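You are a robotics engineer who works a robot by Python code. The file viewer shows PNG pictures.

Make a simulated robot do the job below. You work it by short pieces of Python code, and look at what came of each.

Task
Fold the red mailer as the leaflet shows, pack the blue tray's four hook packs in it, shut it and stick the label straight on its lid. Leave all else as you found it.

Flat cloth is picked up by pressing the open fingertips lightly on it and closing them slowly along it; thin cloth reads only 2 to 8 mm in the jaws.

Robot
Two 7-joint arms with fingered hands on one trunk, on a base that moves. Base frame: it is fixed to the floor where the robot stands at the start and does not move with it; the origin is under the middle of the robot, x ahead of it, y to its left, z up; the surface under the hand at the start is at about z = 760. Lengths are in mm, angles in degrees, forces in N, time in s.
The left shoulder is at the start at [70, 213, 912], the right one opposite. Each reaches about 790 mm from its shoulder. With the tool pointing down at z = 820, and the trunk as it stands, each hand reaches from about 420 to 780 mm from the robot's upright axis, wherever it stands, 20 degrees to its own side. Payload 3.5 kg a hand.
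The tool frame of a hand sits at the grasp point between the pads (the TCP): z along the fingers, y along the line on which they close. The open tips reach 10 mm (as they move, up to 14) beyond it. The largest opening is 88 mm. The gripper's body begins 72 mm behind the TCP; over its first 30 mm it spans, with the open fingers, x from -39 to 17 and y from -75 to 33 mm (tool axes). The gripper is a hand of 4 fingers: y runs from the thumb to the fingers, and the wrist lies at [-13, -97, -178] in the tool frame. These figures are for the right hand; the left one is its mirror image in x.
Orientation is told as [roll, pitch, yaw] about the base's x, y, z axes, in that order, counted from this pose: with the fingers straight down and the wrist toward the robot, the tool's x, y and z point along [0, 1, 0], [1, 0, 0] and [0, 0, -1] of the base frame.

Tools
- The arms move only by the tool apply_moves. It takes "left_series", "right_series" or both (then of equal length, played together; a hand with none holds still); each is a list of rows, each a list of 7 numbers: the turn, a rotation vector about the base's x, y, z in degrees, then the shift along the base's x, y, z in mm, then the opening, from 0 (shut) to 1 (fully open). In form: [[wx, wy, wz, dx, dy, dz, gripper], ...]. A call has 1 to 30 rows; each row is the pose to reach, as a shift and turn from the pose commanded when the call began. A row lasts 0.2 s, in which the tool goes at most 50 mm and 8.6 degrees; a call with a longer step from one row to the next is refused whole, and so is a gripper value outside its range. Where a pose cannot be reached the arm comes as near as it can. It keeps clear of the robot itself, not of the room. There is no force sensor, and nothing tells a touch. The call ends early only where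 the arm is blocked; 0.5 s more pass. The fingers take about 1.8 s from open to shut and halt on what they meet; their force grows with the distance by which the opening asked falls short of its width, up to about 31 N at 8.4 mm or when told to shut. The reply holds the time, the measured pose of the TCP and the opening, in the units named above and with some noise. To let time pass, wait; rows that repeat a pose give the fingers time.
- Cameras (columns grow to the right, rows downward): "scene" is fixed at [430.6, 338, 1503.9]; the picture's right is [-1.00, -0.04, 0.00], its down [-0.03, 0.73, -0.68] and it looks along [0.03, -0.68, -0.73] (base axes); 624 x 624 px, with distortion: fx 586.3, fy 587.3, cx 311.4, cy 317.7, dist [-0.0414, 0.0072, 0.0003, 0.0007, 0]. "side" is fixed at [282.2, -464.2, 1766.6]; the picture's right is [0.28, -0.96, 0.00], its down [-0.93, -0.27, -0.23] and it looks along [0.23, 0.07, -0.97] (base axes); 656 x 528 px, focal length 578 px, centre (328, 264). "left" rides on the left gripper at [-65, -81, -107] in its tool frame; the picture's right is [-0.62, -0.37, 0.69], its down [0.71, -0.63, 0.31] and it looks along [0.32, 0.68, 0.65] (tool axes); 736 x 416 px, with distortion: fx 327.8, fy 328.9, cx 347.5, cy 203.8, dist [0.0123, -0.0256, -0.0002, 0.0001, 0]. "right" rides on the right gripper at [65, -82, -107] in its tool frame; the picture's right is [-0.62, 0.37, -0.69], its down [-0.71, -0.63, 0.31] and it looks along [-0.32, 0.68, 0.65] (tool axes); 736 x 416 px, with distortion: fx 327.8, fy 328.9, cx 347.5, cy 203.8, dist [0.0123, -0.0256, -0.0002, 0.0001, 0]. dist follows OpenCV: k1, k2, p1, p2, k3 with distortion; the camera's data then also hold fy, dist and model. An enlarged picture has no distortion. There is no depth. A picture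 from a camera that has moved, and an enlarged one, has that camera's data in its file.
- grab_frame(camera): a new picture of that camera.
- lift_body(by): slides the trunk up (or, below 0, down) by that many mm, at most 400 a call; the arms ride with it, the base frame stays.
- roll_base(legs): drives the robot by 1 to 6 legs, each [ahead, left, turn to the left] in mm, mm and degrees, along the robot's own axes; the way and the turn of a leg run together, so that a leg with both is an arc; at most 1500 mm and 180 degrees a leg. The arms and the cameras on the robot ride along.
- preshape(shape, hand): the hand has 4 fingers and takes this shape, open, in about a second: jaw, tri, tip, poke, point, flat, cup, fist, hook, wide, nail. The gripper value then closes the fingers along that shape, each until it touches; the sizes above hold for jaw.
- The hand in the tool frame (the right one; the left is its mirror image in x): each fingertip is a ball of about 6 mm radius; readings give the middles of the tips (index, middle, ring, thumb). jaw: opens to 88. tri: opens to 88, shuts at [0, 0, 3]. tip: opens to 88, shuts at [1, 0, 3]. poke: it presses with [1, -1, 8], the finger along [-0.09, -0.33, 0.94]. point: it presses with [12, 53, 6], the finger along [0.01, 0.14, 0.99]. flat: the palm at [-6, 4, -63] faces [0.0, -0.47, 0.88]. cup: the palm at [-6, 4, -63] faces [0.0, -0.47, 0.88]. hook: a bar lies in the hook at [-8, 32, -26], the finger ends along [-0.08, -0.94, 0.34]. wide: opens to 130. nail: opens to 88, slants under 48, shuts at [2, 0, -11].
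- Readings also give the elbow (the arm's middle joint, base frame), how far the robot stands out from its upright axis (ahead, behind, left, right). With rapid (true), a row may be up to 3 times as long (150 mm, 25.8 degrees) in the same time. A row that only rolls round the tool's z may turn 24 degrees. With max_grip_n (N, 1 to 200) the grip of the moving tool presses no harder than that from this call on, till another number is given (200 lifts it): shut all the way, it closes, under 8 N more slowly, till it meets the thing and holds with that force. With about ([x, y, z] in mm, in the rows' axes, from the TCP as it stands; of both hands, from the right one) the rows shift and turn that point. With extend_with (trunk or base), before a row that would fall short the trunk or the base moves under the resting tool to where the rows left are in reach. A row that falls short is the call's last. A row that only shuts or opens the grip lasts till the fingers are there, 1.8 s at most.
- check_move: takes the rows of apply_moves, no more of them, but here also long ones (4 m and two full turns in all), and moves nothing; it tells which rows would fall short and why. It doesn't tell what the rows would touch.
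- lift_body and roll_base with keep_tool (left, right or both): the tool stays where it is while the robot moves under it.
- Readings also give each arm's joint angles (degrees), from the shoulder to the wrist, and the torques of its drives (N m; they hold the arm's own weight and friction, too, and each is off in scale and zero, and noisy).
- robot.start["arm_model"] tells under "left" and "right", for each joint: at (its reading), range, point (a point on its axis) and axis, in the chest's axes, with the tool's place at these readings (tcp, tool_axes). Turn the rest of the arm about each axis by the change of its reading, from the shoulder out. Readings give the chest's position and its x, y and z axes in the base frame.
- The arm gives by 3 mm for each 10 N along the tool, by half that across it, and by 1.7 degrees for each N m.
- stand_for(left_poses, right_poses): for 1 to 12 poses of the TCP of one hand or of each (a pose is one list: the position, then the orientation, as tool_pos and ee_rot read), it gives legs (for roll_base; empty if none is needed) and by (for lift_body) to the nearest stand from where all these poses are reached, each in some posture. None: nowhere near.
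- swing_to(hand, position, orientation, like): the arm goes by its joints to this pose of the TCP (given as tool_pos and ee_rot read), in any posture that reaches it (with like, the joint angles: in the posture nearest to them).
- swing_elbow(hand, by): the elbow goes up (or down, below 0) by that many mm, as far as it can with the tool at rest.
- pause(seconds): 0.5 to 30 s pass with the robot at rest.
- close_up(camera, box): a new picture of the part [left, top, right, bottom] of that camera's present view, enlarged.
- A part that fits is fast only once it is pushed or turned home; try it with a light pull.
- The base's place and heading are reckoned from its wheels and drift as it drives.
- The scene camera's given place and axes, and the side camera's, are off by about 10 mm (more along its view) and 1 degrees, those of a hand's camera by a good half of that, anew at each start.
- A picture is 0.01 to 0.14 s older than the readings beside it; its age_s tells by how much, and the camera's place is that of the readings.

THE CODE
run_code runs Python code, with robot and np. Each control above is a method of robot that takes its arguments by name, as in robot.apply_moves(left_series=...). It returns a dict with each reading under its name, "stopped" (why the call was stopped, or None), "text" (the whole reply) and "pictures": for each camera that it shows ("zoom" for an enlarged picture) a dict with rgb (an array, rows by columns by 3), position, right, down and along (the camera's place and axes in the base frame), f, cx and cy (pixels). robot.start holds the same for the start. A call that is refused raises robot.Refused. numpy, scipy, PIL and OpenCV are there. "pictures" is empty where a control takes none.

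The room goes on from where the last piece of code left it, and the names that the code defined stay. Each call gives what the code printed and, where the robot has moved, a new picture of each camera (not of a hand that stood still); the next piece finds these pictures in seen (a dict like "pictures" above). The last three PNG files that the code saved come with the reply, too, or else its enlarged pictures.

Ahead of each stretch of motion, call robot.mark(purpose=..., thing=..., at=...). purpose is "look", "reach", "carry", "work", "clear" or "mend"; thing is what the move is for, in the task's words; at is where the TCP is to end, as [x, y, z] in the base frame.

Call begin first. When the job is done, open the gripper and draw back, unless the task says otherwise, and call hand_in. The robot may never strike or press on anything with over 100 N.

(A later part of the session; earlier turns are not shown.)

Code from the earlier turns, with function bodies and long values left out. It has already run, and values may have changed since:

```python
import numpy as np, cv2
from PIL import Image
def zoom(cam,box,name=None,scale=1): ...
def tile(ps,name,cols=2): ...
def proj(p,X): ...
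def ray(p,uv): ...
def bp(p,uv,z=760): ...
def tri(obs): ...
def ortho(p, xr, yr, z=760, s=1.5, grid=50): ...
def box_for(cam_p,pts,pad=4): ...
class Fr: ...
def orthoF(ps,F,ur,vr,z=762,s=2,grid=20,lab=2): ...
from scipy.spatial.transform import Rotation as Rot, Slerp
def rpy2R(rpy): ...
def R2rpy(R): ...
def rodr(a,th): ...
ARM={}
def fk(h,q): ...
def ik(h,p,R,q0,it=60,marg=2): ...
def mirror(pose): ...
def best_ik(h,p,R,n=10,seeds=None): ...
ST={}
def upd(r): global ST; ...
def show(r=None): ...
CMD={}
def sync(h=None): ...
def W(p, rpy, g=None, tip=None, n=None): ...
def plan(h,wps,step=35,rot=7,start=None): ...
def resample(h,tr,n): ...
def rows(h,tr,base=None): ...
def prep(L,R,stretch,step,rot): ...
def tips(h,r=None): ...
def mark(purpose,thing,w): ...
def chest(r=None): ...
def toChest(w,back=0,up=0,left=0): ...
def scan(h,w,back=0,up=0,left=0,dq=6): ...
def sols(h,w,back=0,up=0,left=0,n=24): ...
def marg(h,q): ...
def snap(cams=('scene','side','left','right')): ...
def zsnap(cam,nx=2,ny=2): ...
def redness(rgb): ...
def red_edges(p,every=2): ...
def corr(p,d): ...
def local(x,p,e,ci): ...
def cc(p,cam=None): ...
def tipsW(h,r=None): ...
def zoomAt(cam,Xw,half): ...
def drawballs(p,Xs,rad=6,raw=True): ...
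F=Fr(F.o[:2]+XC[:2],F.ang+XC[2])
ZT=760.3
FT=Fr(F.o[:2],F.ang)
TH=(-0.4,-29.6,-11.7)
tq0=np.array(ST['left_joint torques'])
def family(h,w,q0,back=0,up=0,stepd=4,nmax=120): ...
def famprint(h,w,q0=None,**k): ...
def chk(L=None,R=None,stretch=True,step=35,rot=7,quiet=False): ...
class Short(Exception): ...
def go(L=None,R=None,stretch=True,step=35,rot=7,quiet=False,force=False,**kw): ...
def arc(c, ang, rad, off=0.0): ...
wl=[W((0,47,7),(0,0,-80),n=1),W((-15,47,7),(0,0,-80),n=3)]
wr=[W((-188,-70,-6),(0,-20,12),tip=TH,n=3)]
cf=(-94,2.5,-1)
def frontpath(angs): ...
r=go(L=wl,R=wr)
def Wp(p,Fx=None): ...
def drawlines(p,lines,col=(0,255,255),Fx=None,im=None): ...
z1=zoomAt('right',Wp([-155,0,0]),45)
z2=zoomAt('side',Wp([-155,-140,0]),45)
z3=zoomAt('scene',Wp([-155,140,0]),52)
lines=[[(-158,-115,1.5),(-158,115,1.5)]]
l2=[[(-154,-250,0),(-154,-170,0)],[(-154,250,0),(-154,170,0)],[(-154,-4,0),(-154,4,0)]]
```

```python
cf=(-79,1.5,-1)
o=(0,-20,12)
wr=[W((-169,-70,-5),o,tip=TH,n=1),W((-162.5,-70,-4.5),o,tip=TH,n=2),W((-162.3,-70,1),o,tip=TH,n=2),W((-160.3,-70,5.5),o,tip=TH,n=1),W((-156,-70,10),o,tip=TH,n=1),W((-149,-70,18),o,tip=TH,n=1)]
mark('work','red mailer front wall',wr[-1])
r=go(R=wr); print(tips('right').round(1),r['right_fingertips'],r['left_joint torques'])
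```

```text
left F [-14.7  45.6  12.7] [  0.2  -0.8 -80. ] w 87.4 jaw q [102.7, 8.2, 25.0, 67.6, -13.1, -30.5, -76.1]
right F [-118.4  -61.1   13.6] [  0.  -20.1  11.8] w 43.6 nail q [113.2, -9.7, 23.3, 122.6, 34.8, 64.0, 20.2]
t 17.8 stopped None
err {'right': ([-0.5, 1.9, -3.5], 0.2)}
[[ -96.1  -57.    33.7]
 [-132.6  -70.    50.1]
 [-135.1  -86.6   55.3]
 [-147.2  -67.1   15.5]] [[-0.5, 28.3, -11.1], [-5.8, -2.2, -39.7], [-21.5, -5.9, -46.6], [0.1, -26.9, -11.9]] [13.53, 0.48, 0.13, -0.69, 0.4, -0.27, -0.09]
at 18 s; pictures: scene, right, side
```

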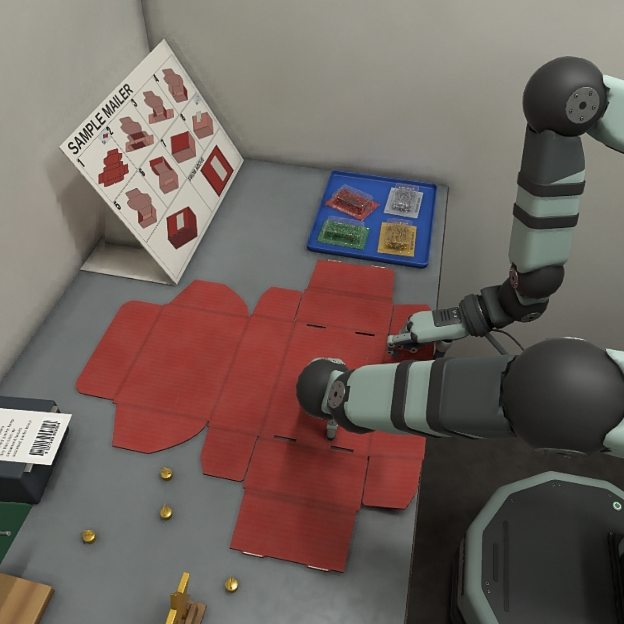

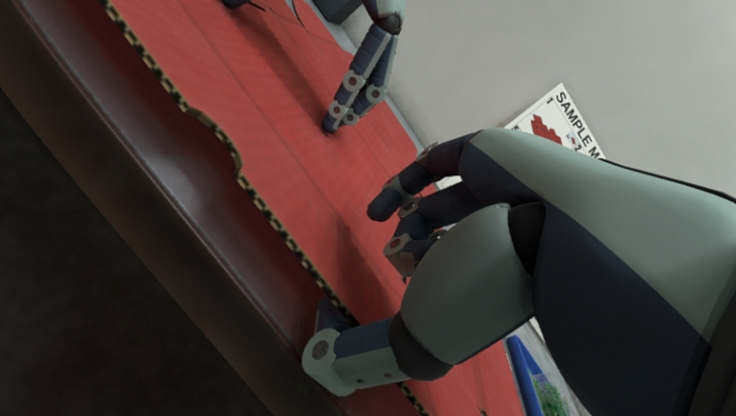

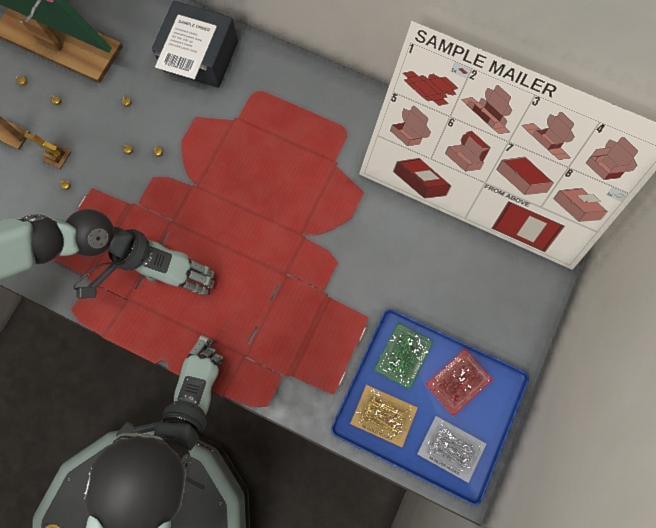

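```python
def frontpath(angs,v=-70):
    out=[]
    for a in angs:
        u,z=arc(cf,a,np.interp(a,[0,20,60,130],[72,69,66,66]),7.5)
        out.append(W((u,v,z+2),(0,np.interp(a,[0,40,90,130],[-20,-20,-5,8]),12),tip=TH,n=1))
    return out
wr=frontpath([30,42,54,66,78,90,100,110])
wl=[W((-15,47,4.5),(0,0,-80),n=1)]
mark('work','red mailer front wall',wr[-1])
r=go(L=wl,R=wr,stretch=False); print(tips('right').round(1),r['right_fingertips'],r['left_joint torques'],r['left_fingertips'])
```

```text
left F [-12.8  46.8  11.4] [  0.4  -1.1 -79.7] w 83.1 jaw q [102.3, 8.4, 25.0, 67.5, -13.4, -30.0, -76.2]
right F [-36.1 -62.2  52.9] [ 0.4  1.8 12.3] w 44.1 nail q [125.1, -6.0, 17.5, 100.9, 10.3, 11.2, -2.0]
t 19.9 stopped None
err {'left': ([2.2, -0.2, 6.9], 1.2), 'right': ([-1.2, 1.3, -2.7], 0.6)}
[[ -8.  -56.7  63.1]
 [-35.8 -68.4  92.6]
 [-35.8 -84.5  99.5]
 [-64.2 -67.7  64.2]] [[-0.5, 28.3, -11.1], [-5.8, -2.2, -39.7], [-21.5, -5.9, -46.6], [0.7, -28.9, -10.4]] [12.45, -0.14, -0.28, -0.12, 0.68, -0.76, -0.05] [[-5.3, 49.3, 2.1], [9.1, 51.2, 3.4], [23.3, 49.9, -0.3], [-0.5, -49.4, 0.7]]
at 20 s; pictures: scene, right, left, side
```

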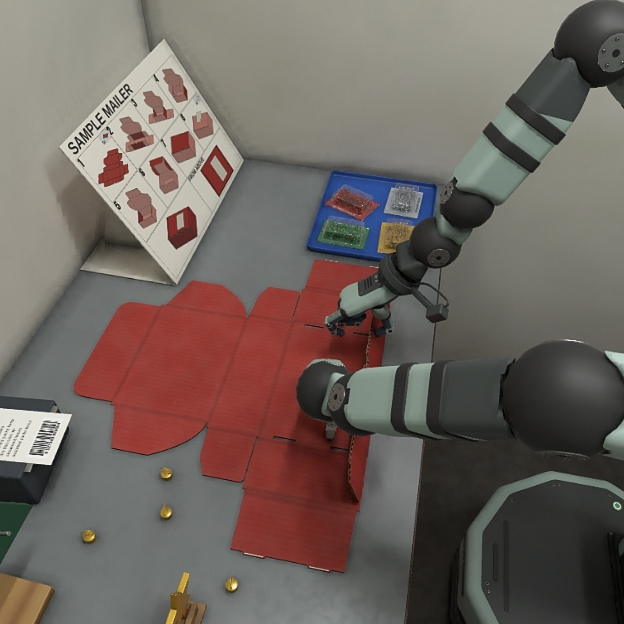

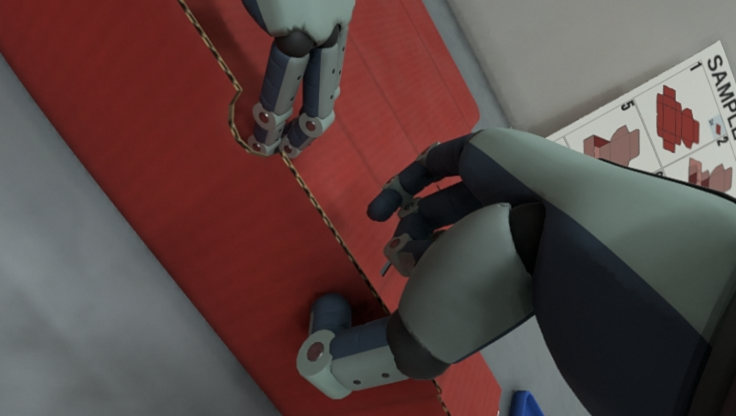

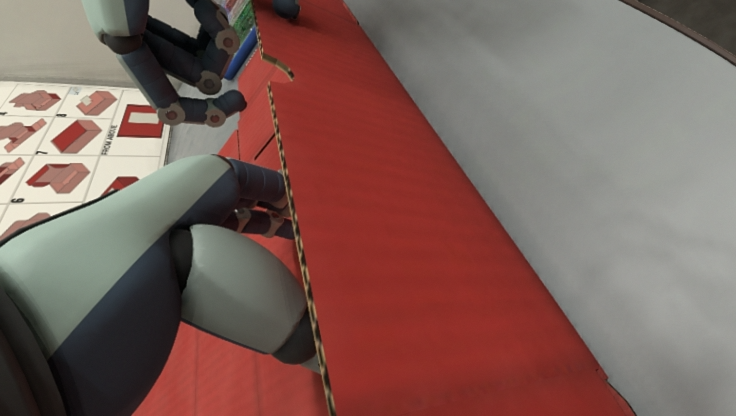

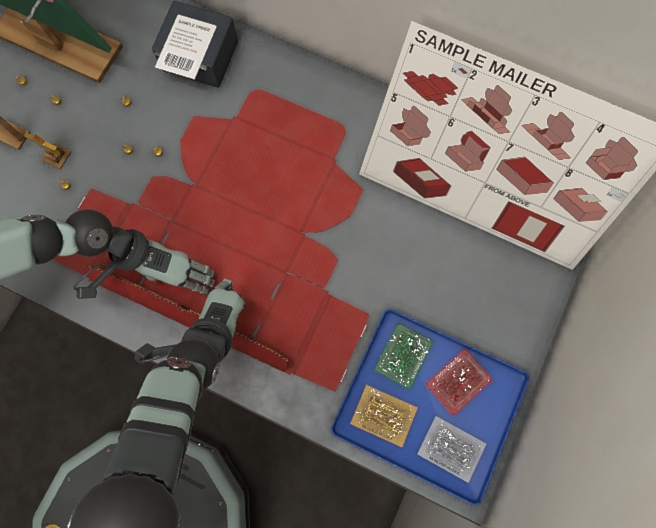

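```python
def Hm(pt,ax,ang):
    R=rodr(np.array(ax,float),np.radians(ang)); M=np.eye(4); M[:3,:3]=R; M[:3,3]=np.array(pt)-R@np.array(pt); return M
def ap(M,P): P=np.array(P,float); return P@M[:3,:3].T+M[:3,3]
HZ=0.9
def P3(l,s=1): return [(u,v*s,HZ) for u,v in l]
def frames(A):
    g=lambda k:A.get(k,0.); M={'base':np.eye(4)}
    M['front']=Hm((-79.5,0,HZ),(0,1,0),g('front')); M['back']=Hm((79.5,0,HZ),(0,-1,0),g('back'))
    M['lid']=M['back']@Hm((158.8,0,HZ),(0,-1,0),g('lid')); M['tuck']=M['lid']@Hm((313,0,HZ),(0,-1,0),g('tuck'))
    for n,s in (('L',1),('R',-1)):
        M['fe'+n]=M['front']@Hm((0,115*s,HZ),(s,0,0),g('fe'+n)); M['be'+n]=M['back']@Hm((0,115*s,HZ),(s,0,0),g('be'+n))
        M['wing'+n]=M['lid']@Hm((0,107.3*s,HZ),(s,0,0),g('wing'+n))
        M['side'+n]=Hm((0,118.5*s,HZ),(s,0,0),g('side'+n)); M['rim'+n]=M['side'+n]@Hm((0,197.3*s,HZ),(s,0,0),g('roll'+n)/2)
        M['roll'+n]=M['rim'+n]@Hm((0,204*s,HZ),(s,0,0),g('roll'+n)/2)
    return M
POLY={'base':P3([(-79.5,-118.5),(-79.5,118.5),(79.5,118.5),(79.5,-118.5)]),
'front':P3([(-79.5,-115.5),(-158,-115.5),(-158,-10.5),(-150.5,-7),(-147.5,0),(-150.5,7),(-158,10.5),(-158,115.5),(-79.5,115.5)]),
'back':P3([(79.5,-115.5),(158.8,-115.5),(158.8,115.5),(79.5,115.5)]),'lid':P3([(158.8,-107.5),(313,-107.5),(313,107.5),(158.8,107.5)]),
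'tuck':P3([(313,-103),(364,-103),(375,-100),(383,-92),(386.3,-82),(386.3,82),(383,92),(375,100),(364,103),(313,103)])}
for n,s in (('L',1),('R',-1)):
    POLY['fe'+n]=P3([(-156.2,115),(-152.7,164),(-139.7,190.3),(-86.2,190.3),(-82.3,186),(-82.3,115)],s)
    POLY['be'+n]=P3([(156.2,115),(152.7,164),(139.7,190.3),(86.2,190.3),(82.3,186),(82.3,115)],s)
    POLY['wing'+n]=P3([(306.3,107.5),(281.3,177.5),(225.8,177.5),(209.3,168),(197.3,160),(185.3,150),(175.8,140),(168.8,130),(163.3,120),(161.3,107.5)],s)
    POLY['side'+n]=P3([(80.7,118.5),(80.7,197.3),(-80.7,197.3),(-80.7,118.5)],s)
    POLY['rim'+n]=P3([(76.5,197.3),(76.5,204),(-76.5,204),(-76.5,197.3)],s)
    POLY['roll'+n]=P3([(76.3,204),(73.3,281.5),(57,281.5),(55,284),(28,284),(26,281.5),(-26,281.5),(-28,284),(-55,284),(-57,281.5),(-73.3,281.5),(-76.3,204)],s)
ANG={'front':110}
def modelines(A,keys=None):
    M=frames(A); return [ap(M[k],POLY[k]+POLY[k][:1]) for k in (keys or POLY)]
def boxzoom(cam,pts,pad=12,Fx=None):
    full=robot.grab_frame(camera=cam)['pictures'][cam]; H,Wd=full['rgb'].shape[:2]
    uv=proj(cc(full,cam),Wp(pts,Fx)); l,t=uv.min(0)-pad; r_,b=uv.max(0)+pad
    p=zoom(cam,[max(0,l),max(0,t),min(Wd,r_),min(H,b)]); p['cam']=cam; return p
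def grab(cam):
    p=robot.grab_frame(camera=cam)['pictures'][cam]; p['cam']=cam; return p
def gradimg(p):
    if 'gr' not in p:
        f=cv2.GaussianBlur(np.log(p['rgb'].astype(np.float32)+12),(0,0),1.0)
        p['gr']=(cv2.Sobel(f,cv2.CV_32F,1,0)/8,cv2.Sobel(f,cv2.CV_32F,0,1)/8); p['cc']=None
    return p['gr']
def edgescore(ps,lines,Fx=None,cap=0.06):
    A=np.vstack([np.linspace(a,b,int(np.linalg.norm(b-a)/3)+2)[:-1] for L in lines for a,b in zip(L[:-1],L[1:])])
    D=np.vstack([np.tile((b-a)/(np.linalg.norm(b-a)+1e-9),(int(np.linalg.norm(b-a)/3)+1,1)) for L in lines for a,b in zip(L[:-1],L[1:])])
    X=Wp(A,Fx); X2=Wp(A+D,Fx); tot=0
    for p in ps:
        gx,gy=gradimg(p)
        if p['cc'] is None: p['cc']=cc(p)
        q=p['cc']; uv=proj(q,X); t=proj(q,X2)-uv; t/=np.linalg.norm(t,axis=1,keepdims=True)+1e-9
        H,Wd=gx.shape[:2]; ok=((X-q['position'])@q['along']>20)&(uv[:,0]>1)&(uv[:,0]<Wd-2)&(uv[:,1]>1)&(uv[:,1]<H-2)
        if not ok.any(): continue
        m=uv[ok].astype(np.float32)[None]; a=cv2.remap(gx,m[...,0],m[...,1],cv2.INTER_LINEAR)[0]; b=cv2.remap(gy,m[...,0],m[...,1],cv2.INTER_LINEAR)[0]
        tt=t[ok]; gn=np.linalg.norm(-a*tt[:,1:]+b*tt[:,:1],axis=1); gt=np.linalg.norm(a*tt[:,:1]+b*tt[:,1:],axis=1)
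        tot+=np.sum(np.clip(gn-gt,0,cap))/cap
    return tot
def fitang(ps,key,lo,hi,keys=None,A=None,st=1.):
    A=ANG if A is None else A; g=np.arange(lo,hi+.01,st)
    sc=np.array([edgescore(ps,modelines({**A,key:a},keys or [key])) for a in g]); A[key]=float(g[sc.argmax()])
    print(key,A[key],'score',round(sc.max(),1),'median',round(np.median(sc),1))
def fitpose(ps,keys=None,rng_=(8,8,2),setF=True):
    global F
    L=modelines(ANG,keys); best=np.zeros(3); f=lambda d:edgescore(ps,L,Fr(F.w([d[0],d[1],0])[:2],F.ang+d[2]))
    r_=np.array(rng_,float); rs=np.random.default_rng(1); bs=f(best)
    for sc,n in ((1,500),(0.35,200),(0.12,120),(0.04,60)):
        for d in best+rs.uniform(-1,1,(n,3))*r_*sc:
            s=f(d)
            if s>bs: bs,best=s,d
    Fn=Fr(F.w([best[0],best[1],0])[:2],F.ang+best[2])
    if setF: F=Fn
    print('pose shift',best.round(2),'score',round(bs),'in table frame',FT.l(Fn.o)[:2].round(1),round(Fn.ang-FT.ang,2))
def view(ps,name='a.png',keys=None,cols=2): tile([drawlines(p,modelines(ANG,keys)) for p in ps],name,cols)
allp=np.vstack(modelines(ANG))
ps=[boxzoom('side',allp),boxzoom('scene',allp),grab('left'),grab('right')]
fitpose(ps[:2],[k for k in POLY if k not in('front','feL','feR')]); fitang(ps,'front',90,130,['front']); fitang(ps,'feL',-20,20); fitang(ps,'feR',-20,20)
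view(ps)
```

```text
pose shift [ 4.04 -1.49  0.78] score 2355 in table frame [ 4.  -1.5] 0.78
front 108.0 score 412.7 median 298.0
feL -3.0 score 114.4 median 57.4
feR -4.0 score 113.1 median 63.4
at 20 s; pictures: a.png
```

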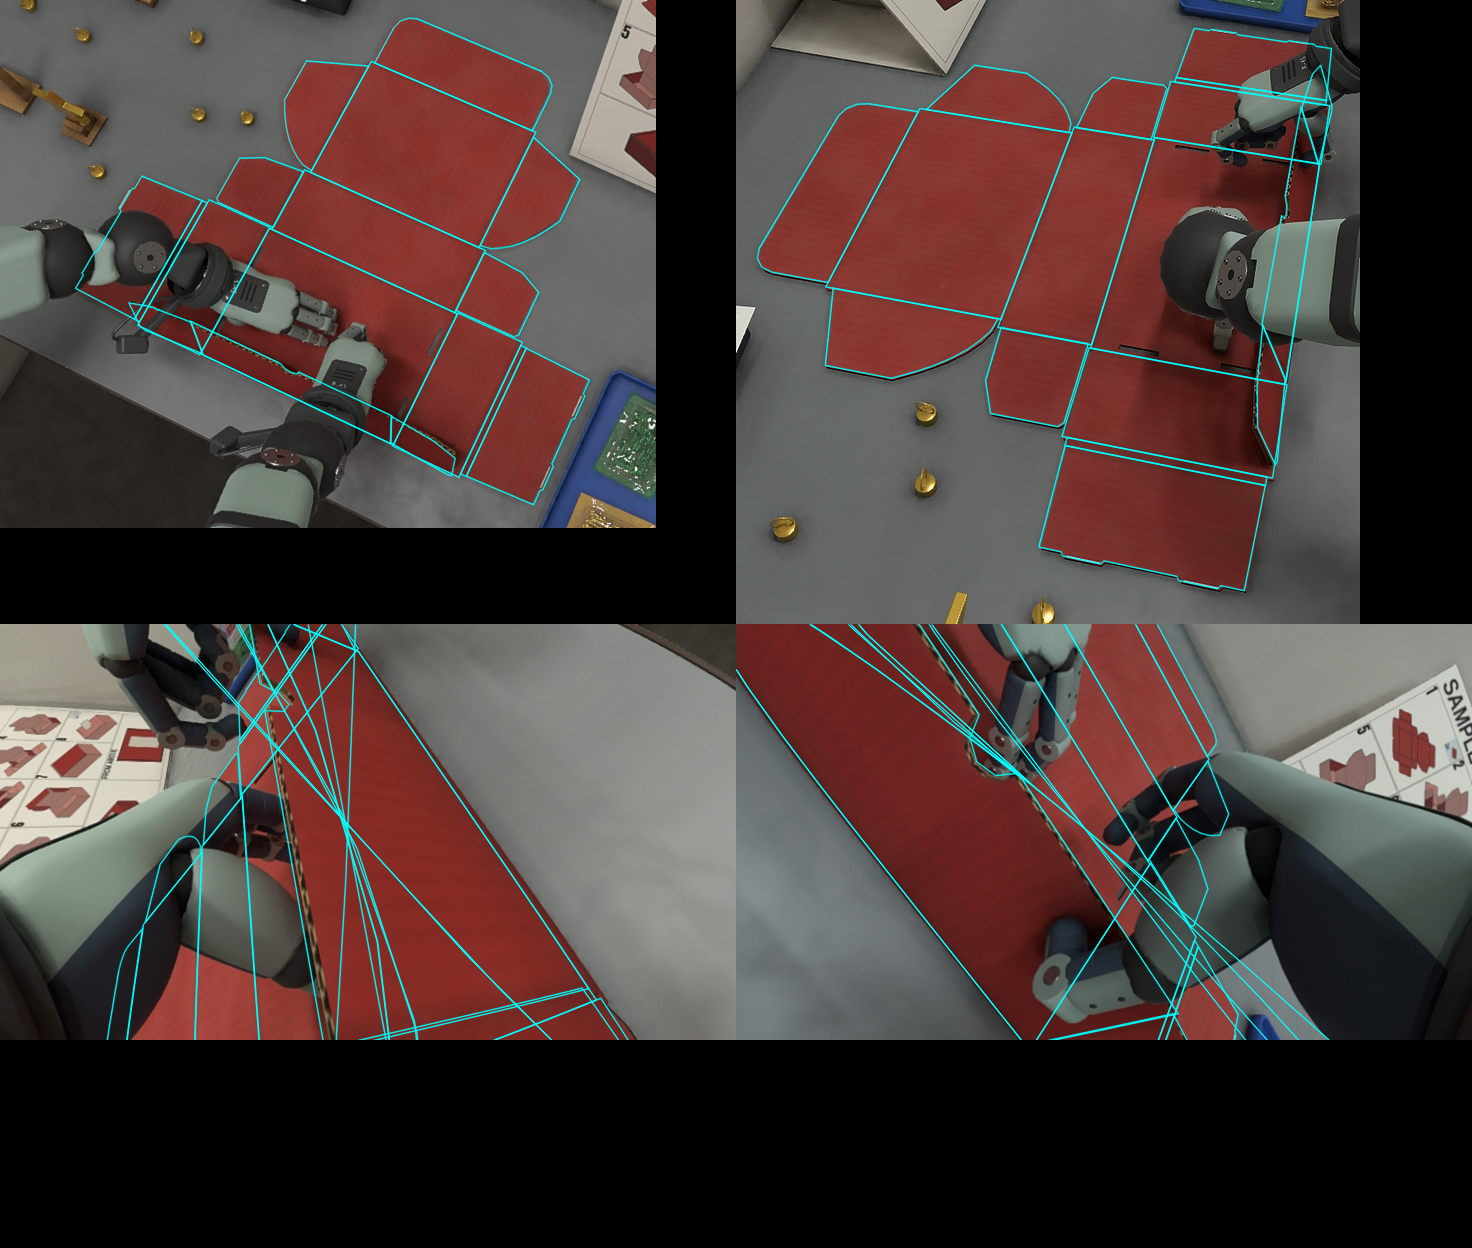

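```python
wr=[W((-92,-70,68),(0,-3,12),tip=TH,n=2),W((-118,-70,66),(0,-8,12),tip=TH,n=2)]
mark('clear','red mailer front wall',wr[-1])
r=go(R=wr); print(tips('right').round(1),r['right_fingertips'],r['left_joint torques'],r['left_fingertips'])
ps=[boxzoom('side',allp),boxzoom('scene',allp),grab('left'),grab('right')]
fitang(ps,'front',40,120,['front','feL','feR']); view(ps,keys=['front','feL','feR','base'])
```

```text
left F [-15.9  48.3  11.5] [  0.4  -1.1 -80.4] w 83.1 jaw q [102.4, 8.4, 25.0, 67.6, -13.4, -29.9, -76.2]
right F [-88.6 -61.1  54.6] [-0.1 -8.  12. ] w 43.7 nail q [127.9, -6.8, 18.6, 118.1, 12.4, 35.1, 2.3]
t 21.8 stopped None
err {'right': ([-0.7, 2.1, -3.9], 0.1)}
[[ -62.6  -56.1   69.5]
 [ -94.9  -68.3   93.6]
 [ -96.2  -84.6  100. ]
 [-117.2  -66.7   62.2]] [[-0.5, 28.3, -11.1], [-5.8, -2.2, -39.7], [-21.5, -5.9, -46.6], [0.4, -27.8, -11.6]] [12.22, 0.04, -0.39, -0.08, 0.67, -0.77, -0.09] [[-5.3, 49.3, 2.1], [9.0, 50.2, 2.7], [23.3, 49.9, -0.3], [-0.5, -49.4, 0.7]]
front 91.0 score 590.8 median 428.8
at 22 s; pictures: scene, right, side, a.png
```

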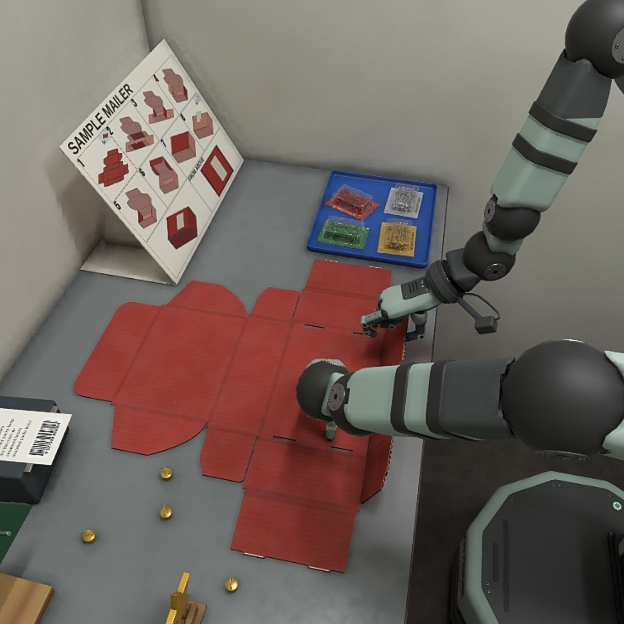

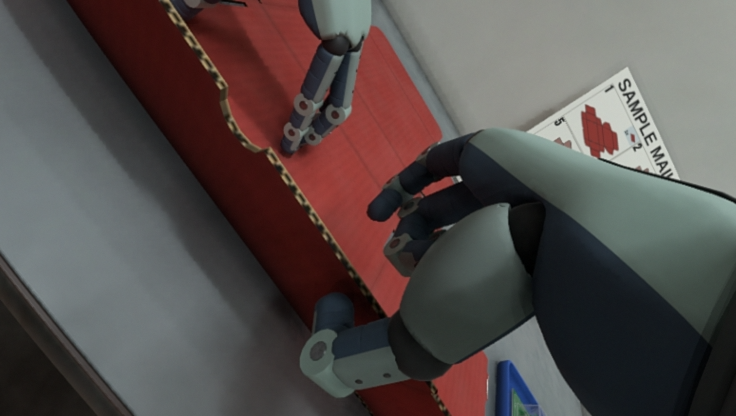

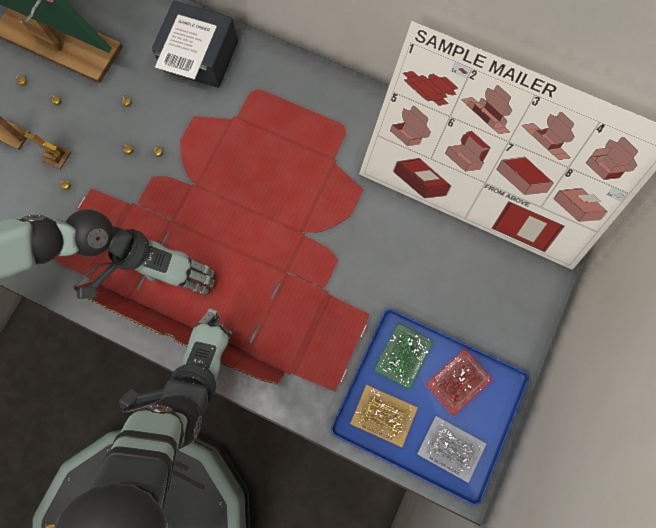

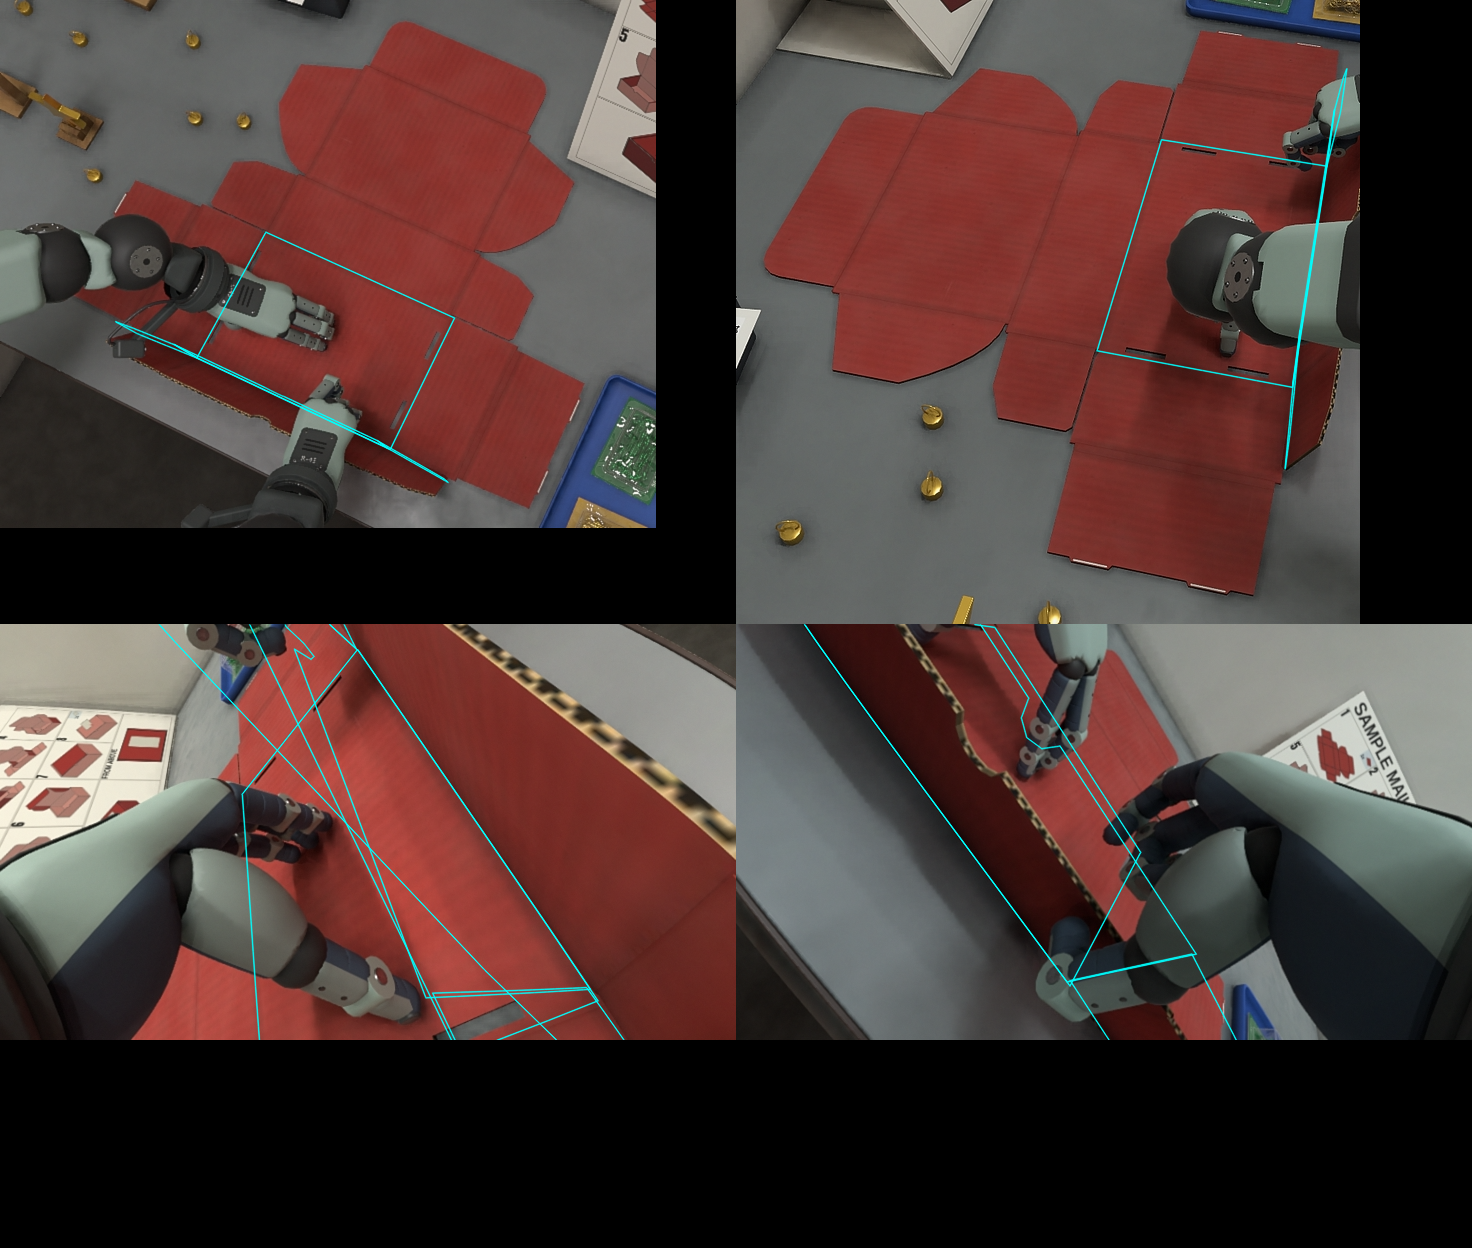

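```python
def openlines(A,keys): M=frames(A); return [ap(M[k],POLY[k]) for k in keys]
def fitang(ps,key,lo,hi,keys=None,A=None,st=1.):
    A=ANG if A is None else A; g=np.arange(lo,hi+.01,st)
    sc=np.array([edgescore(ps,openlines({**A,key:a},keys or [key])) for a in g]); A[key]=float(g[sc.argmax()])
    pk=[i for i in range(1,len(g)-1) if sc[i]>=sc[i-1] and sc[i]>=sc[i+1]]; pk=sorted(pk,key=lambda i:-sc[i])[:3]
    print(key,A[key],'peaks',[(float(g[i]),int(sc[i])) for i in pk],'median',int(np.median(sc)))
ps=[boxzoom('side',[(-160,-200,0),(-160,200,0),(0,200,80),(0,-200,80)]),boxzoom('scene',[(-160,-200,0),(-160,200,0),(0,200,80),(0,-200,80)]),grab('left'),grab('right')]
fitang(ps,'front',40,85,['front','feL','feR'],st=.5); view(ps,keys=['front','feL','feR','base'])
z=zoom('right',[270,260,420,400]); Image.fromarray(z['rgb']).save('b.png')
```

```text
front 68.5 peaks [(68.5, 338), (67.0, 328), (79.5, 221)] median 161
at 22 s; pictures: a.png, b.png
```

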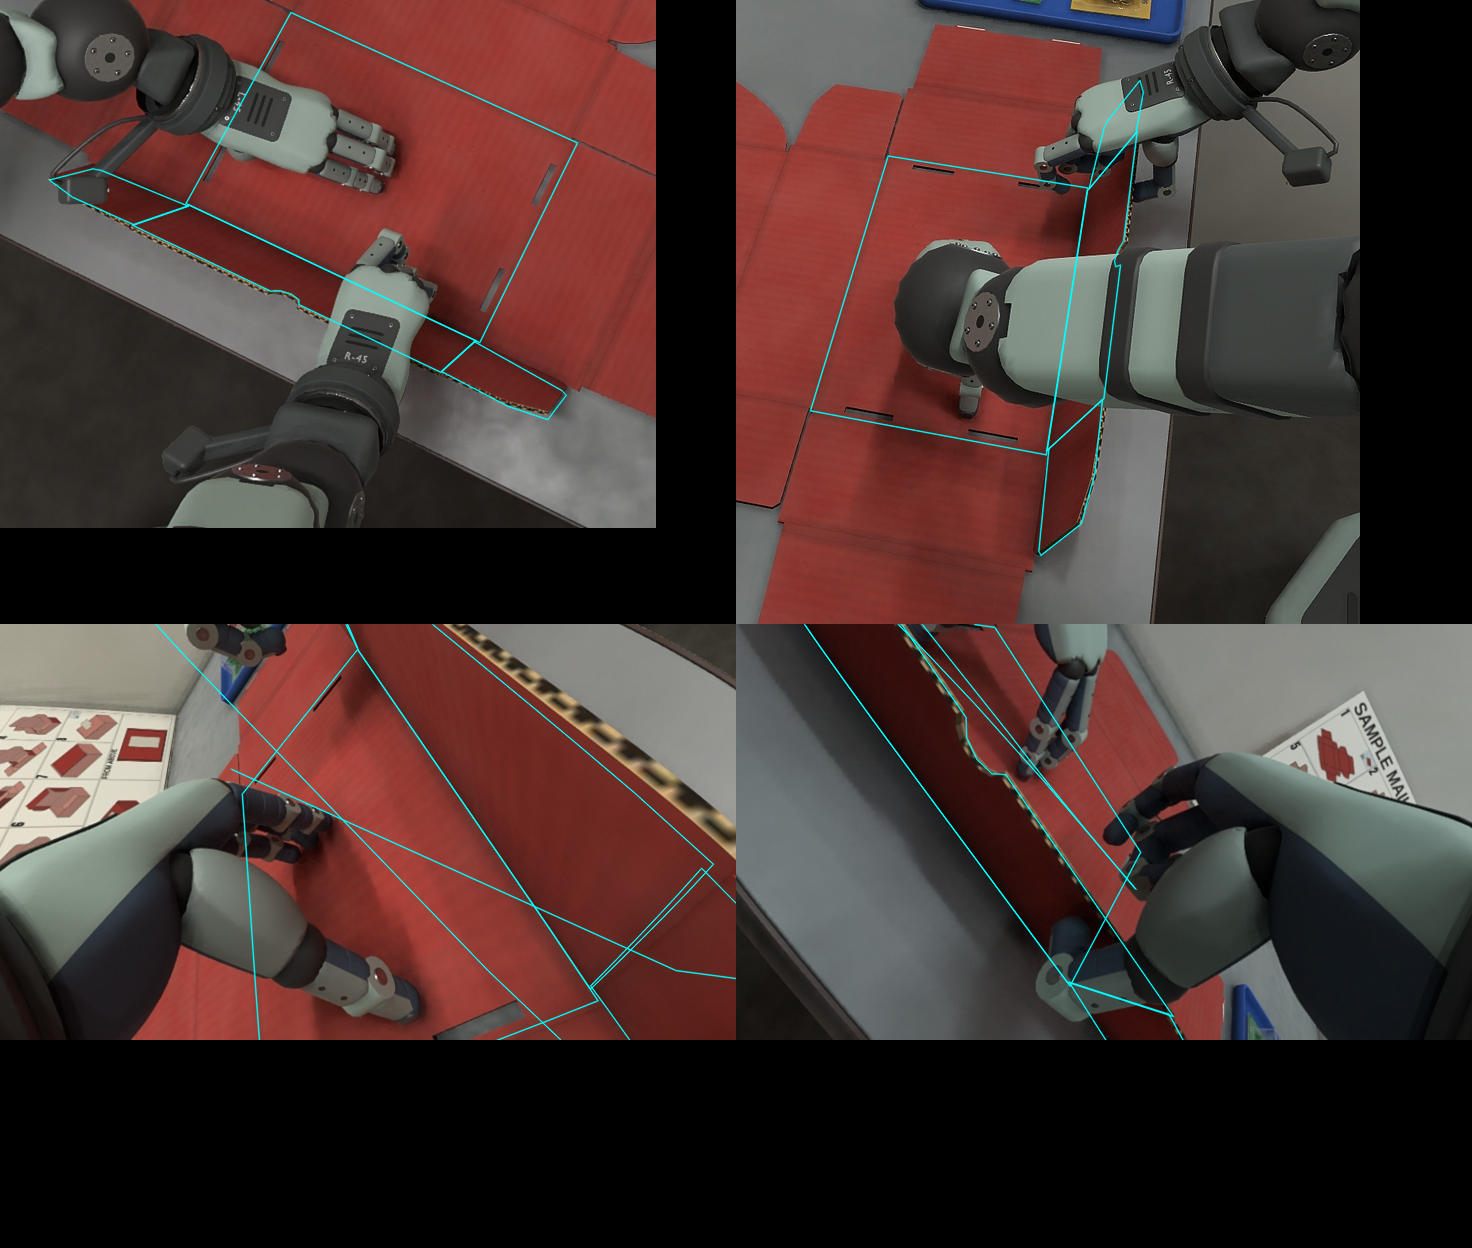

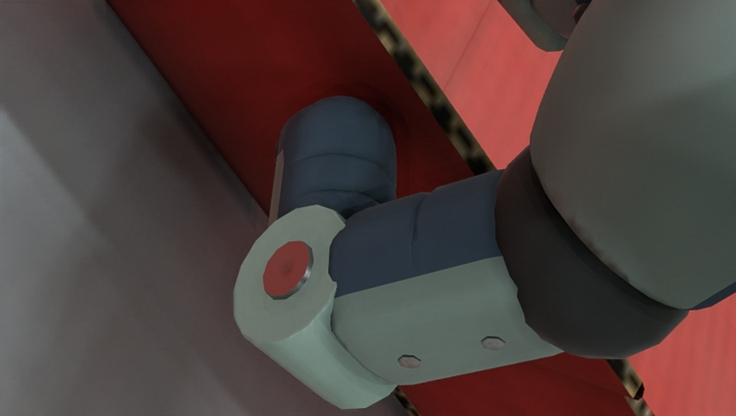

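```python
cf=(-79.5,0.9,-1)
wl=[W((-10,47,15),(0,0,-80),n=1),W((26,47,15),(0,0,-80),n=2),W((28,47,5),(0,0,-80),n=2)]
mark('reach','red mailer base panel',wl[-1]); go(L=wl,quiet=True)
def frontpath(angs,v=-70):
    out=[]
    for a in angs:
        u,z=arc(cf,a,66,7.5)
        out.append(W((u+1,v,z+3),(0,np.interp(a,[60,90,140],[-8,-4,10]),12),tip=TH,n=1))
    return out
wr=frontpath([80,96,112,126,138,139])
mark('work','red mailer front wall',wr[-1]); r=go(R=wr); print(tips('right').round(1))
ps=[boxzoom('side',[(-160,-200,0),(-160,200,0),(0,200,80),(0,-200,80)]),boxzoom('scene',[(-160,-200,0),(-160,200,0),(0,200,80),(0,-200,80)]),grab('left'),grab('right')]
fitang(ps,'front',115,150,['front','feL','feR'],st=.5)
wr=frontpath([122,104,86,74])
mark('clear','red mailer front wall',wr[-1]); r=go(R=wr); print(tips('right').round(1))
ps=[boxzoom('side',[(-160,-200,0),(-160,200,0),(0,200,80),(0,-200,80)]),boxzoom('scene',[(-160,-200,0),(-160,200,0),(0,200,80),(0,-200,80)]),grab('left'),grab('right')]
fitang(ps,'front',65,110,['front','feL','feR'],st=.5); view(ps,keys=['front','feL','feR','base'])
```

```text
left F [27.2 46.8 11.4] [  0.3  -0.7 -79.7] w 83.0 jaw q [93.8, 4.7, 27.5, 46.1, -13.1, -41.8, -73.8]
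right F [ -8.1 -61.   34.1] [ 0.4 10.1 12.2] w 44.7 nail q [117.5, -6.9, 15.5, 83.0, 9.2, -7.1, -5.7]
t 25.0 stopped None
err {'right': ([-1.0, 3.0, -2.2], 0.6)}
[[ 21.2 -55.2  40.1]
 [ -2.1 -65.9  73.5]
 [ -1.2 -81.8  80.9]
 [-35.  -65.7  49.8]]
front 141.0 peaks [(141.0, 199), (143.0, 194), (145.5, 194)] median 135
left F [29.5 45.5 11.3] [  0.3  -1.  -79.8] w 87.6 jaw q [93.8, 4.7, 27.6, 46.0, -13.2, -41.9, -73.8]
right F [-73.6 -61.6  54.7] [ 0.  -6.1 12.1] w 44.2 nail q [127.4, -6.4, 17.9, 113.5, 10.9, 29.2, 0.3]
t 26.5 stopped None
err {'right': ([0.3, 1.7, -2.1], 0.1)}
[[ -47.2  -56.4   68.7]
 [ -78.7  -68.6   93.9]
 [ -79.7  -84.9  100.4]
 [-101.8  -67.5   62.9]]
front 92.5 peaks [(92.5, 335), (93.5, 319), (88.5, 302)] median 165
at 26 s; pictures: scene, right, left, side, a.png
```

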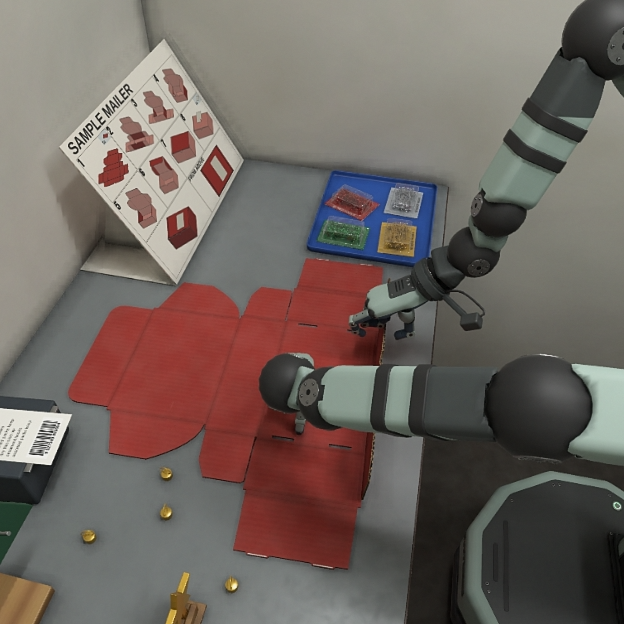

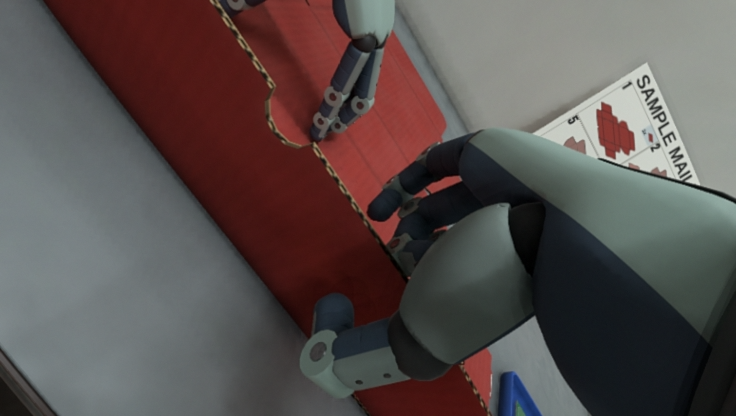

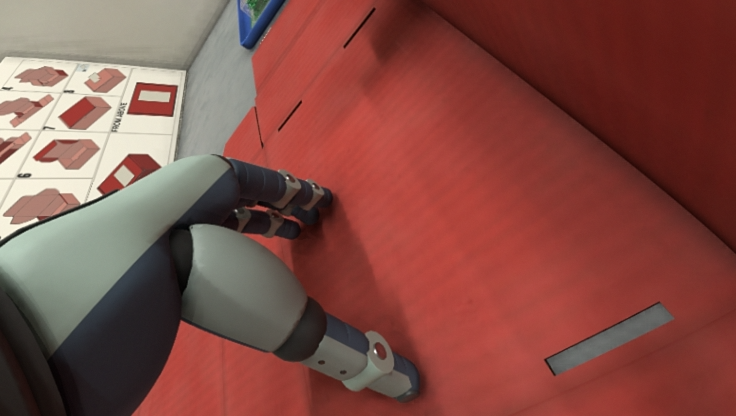

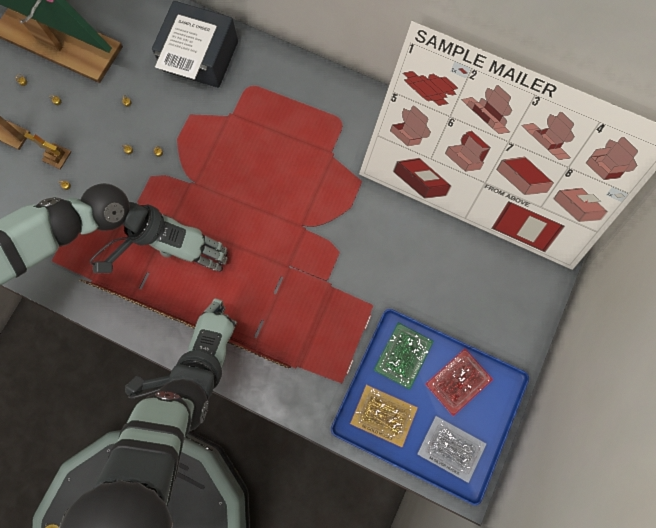

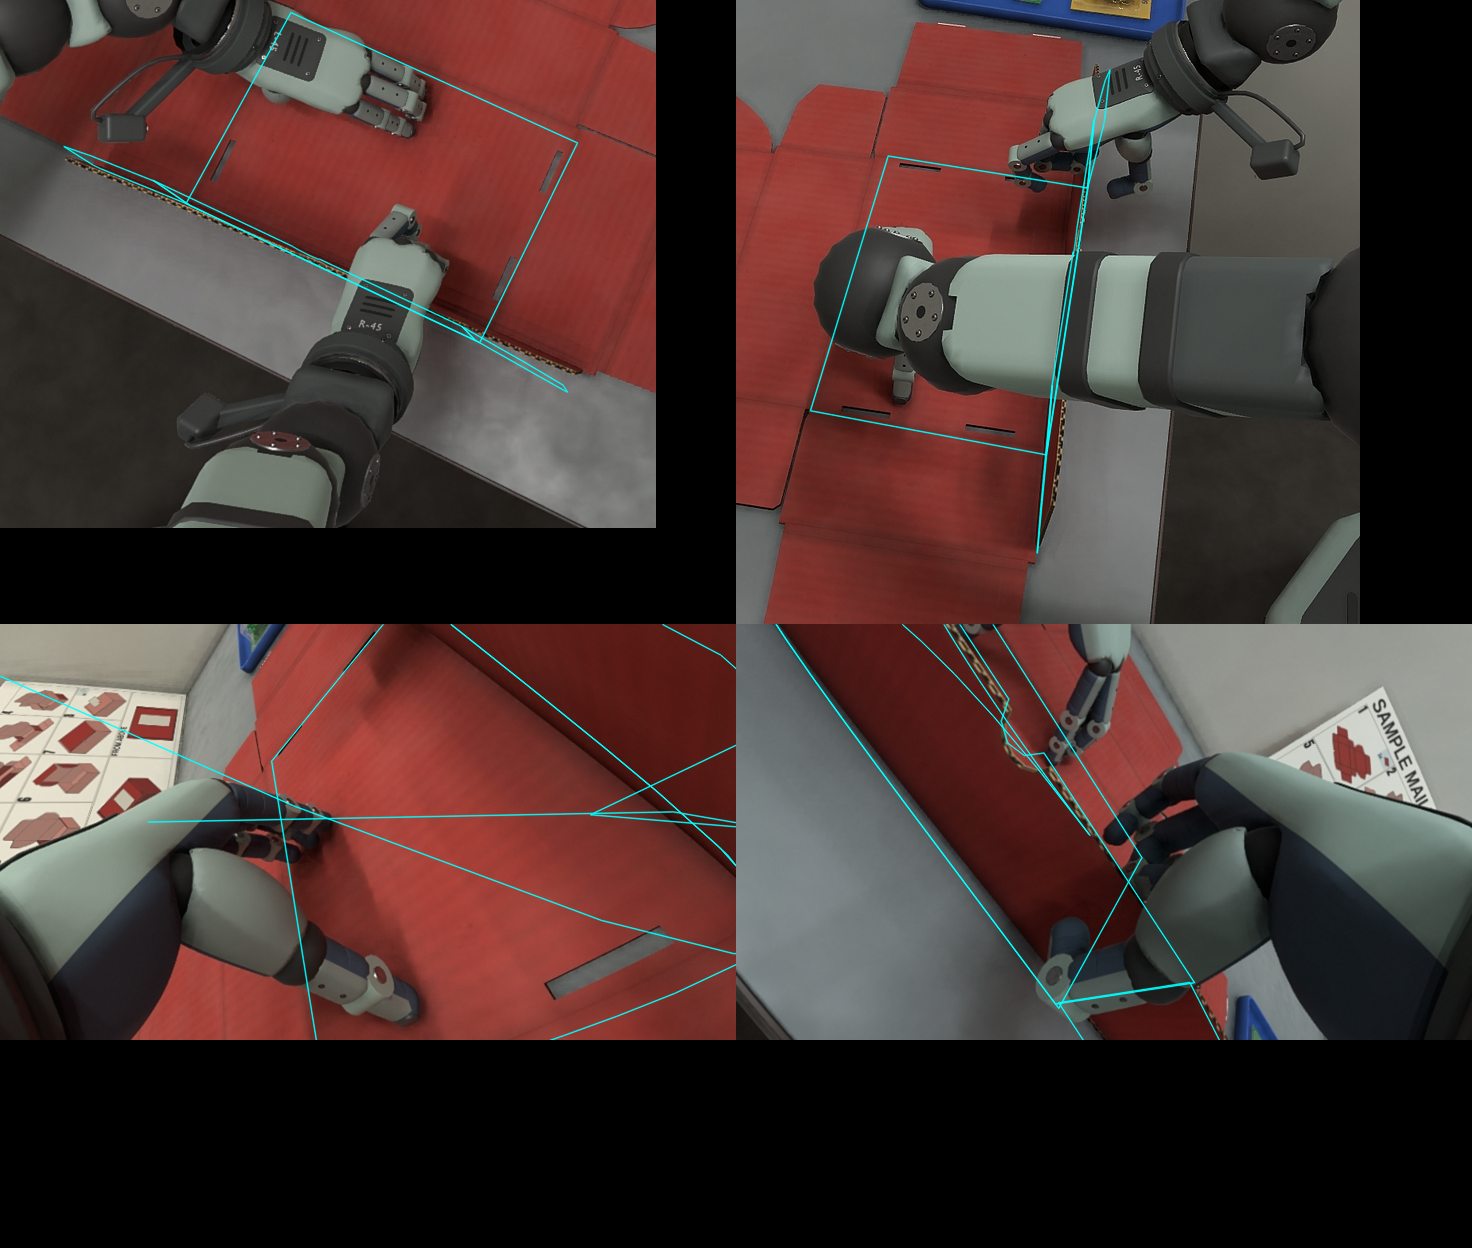

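```python
def fixed(keys=None,pad=14):
    pts=np.vstack(modelines(ANG,keys)); return [boxzoom('side',pts,pad),boxzoom('scene',pts,pad)]
ps=fixed()
fitpose(ps,[k for k in POLY if k not in('front','feL','feR')],rng_=(10,8,4))
ps2=fixed(['front','feL','feR'],25)+[grab('right')]
fitang(ps2,'front',65,110,['front','feL','feR'],st=.5); fitang(ps2,'feL',-20,20); fitang(ps2,'feR',-20,20); view(ps+ps2[:2])
```

```text
pose shift [ 7.18 -3.17  2.38] score 2405 in table frame [11.3 -4.6] 3.16
front 89.0 peaks [(89.0, 396), (87.0, 386), (84.0, 331)] median 169
feL -3.0 peaks [(-3.0, 119), (0.0, 110), (5.0, 42)] median 42
feR -4.0 peaks [(-4.0, 92), (-7.0, 69), (-15.0, 50)] median 40
at 26 s; pictures: a.png
```

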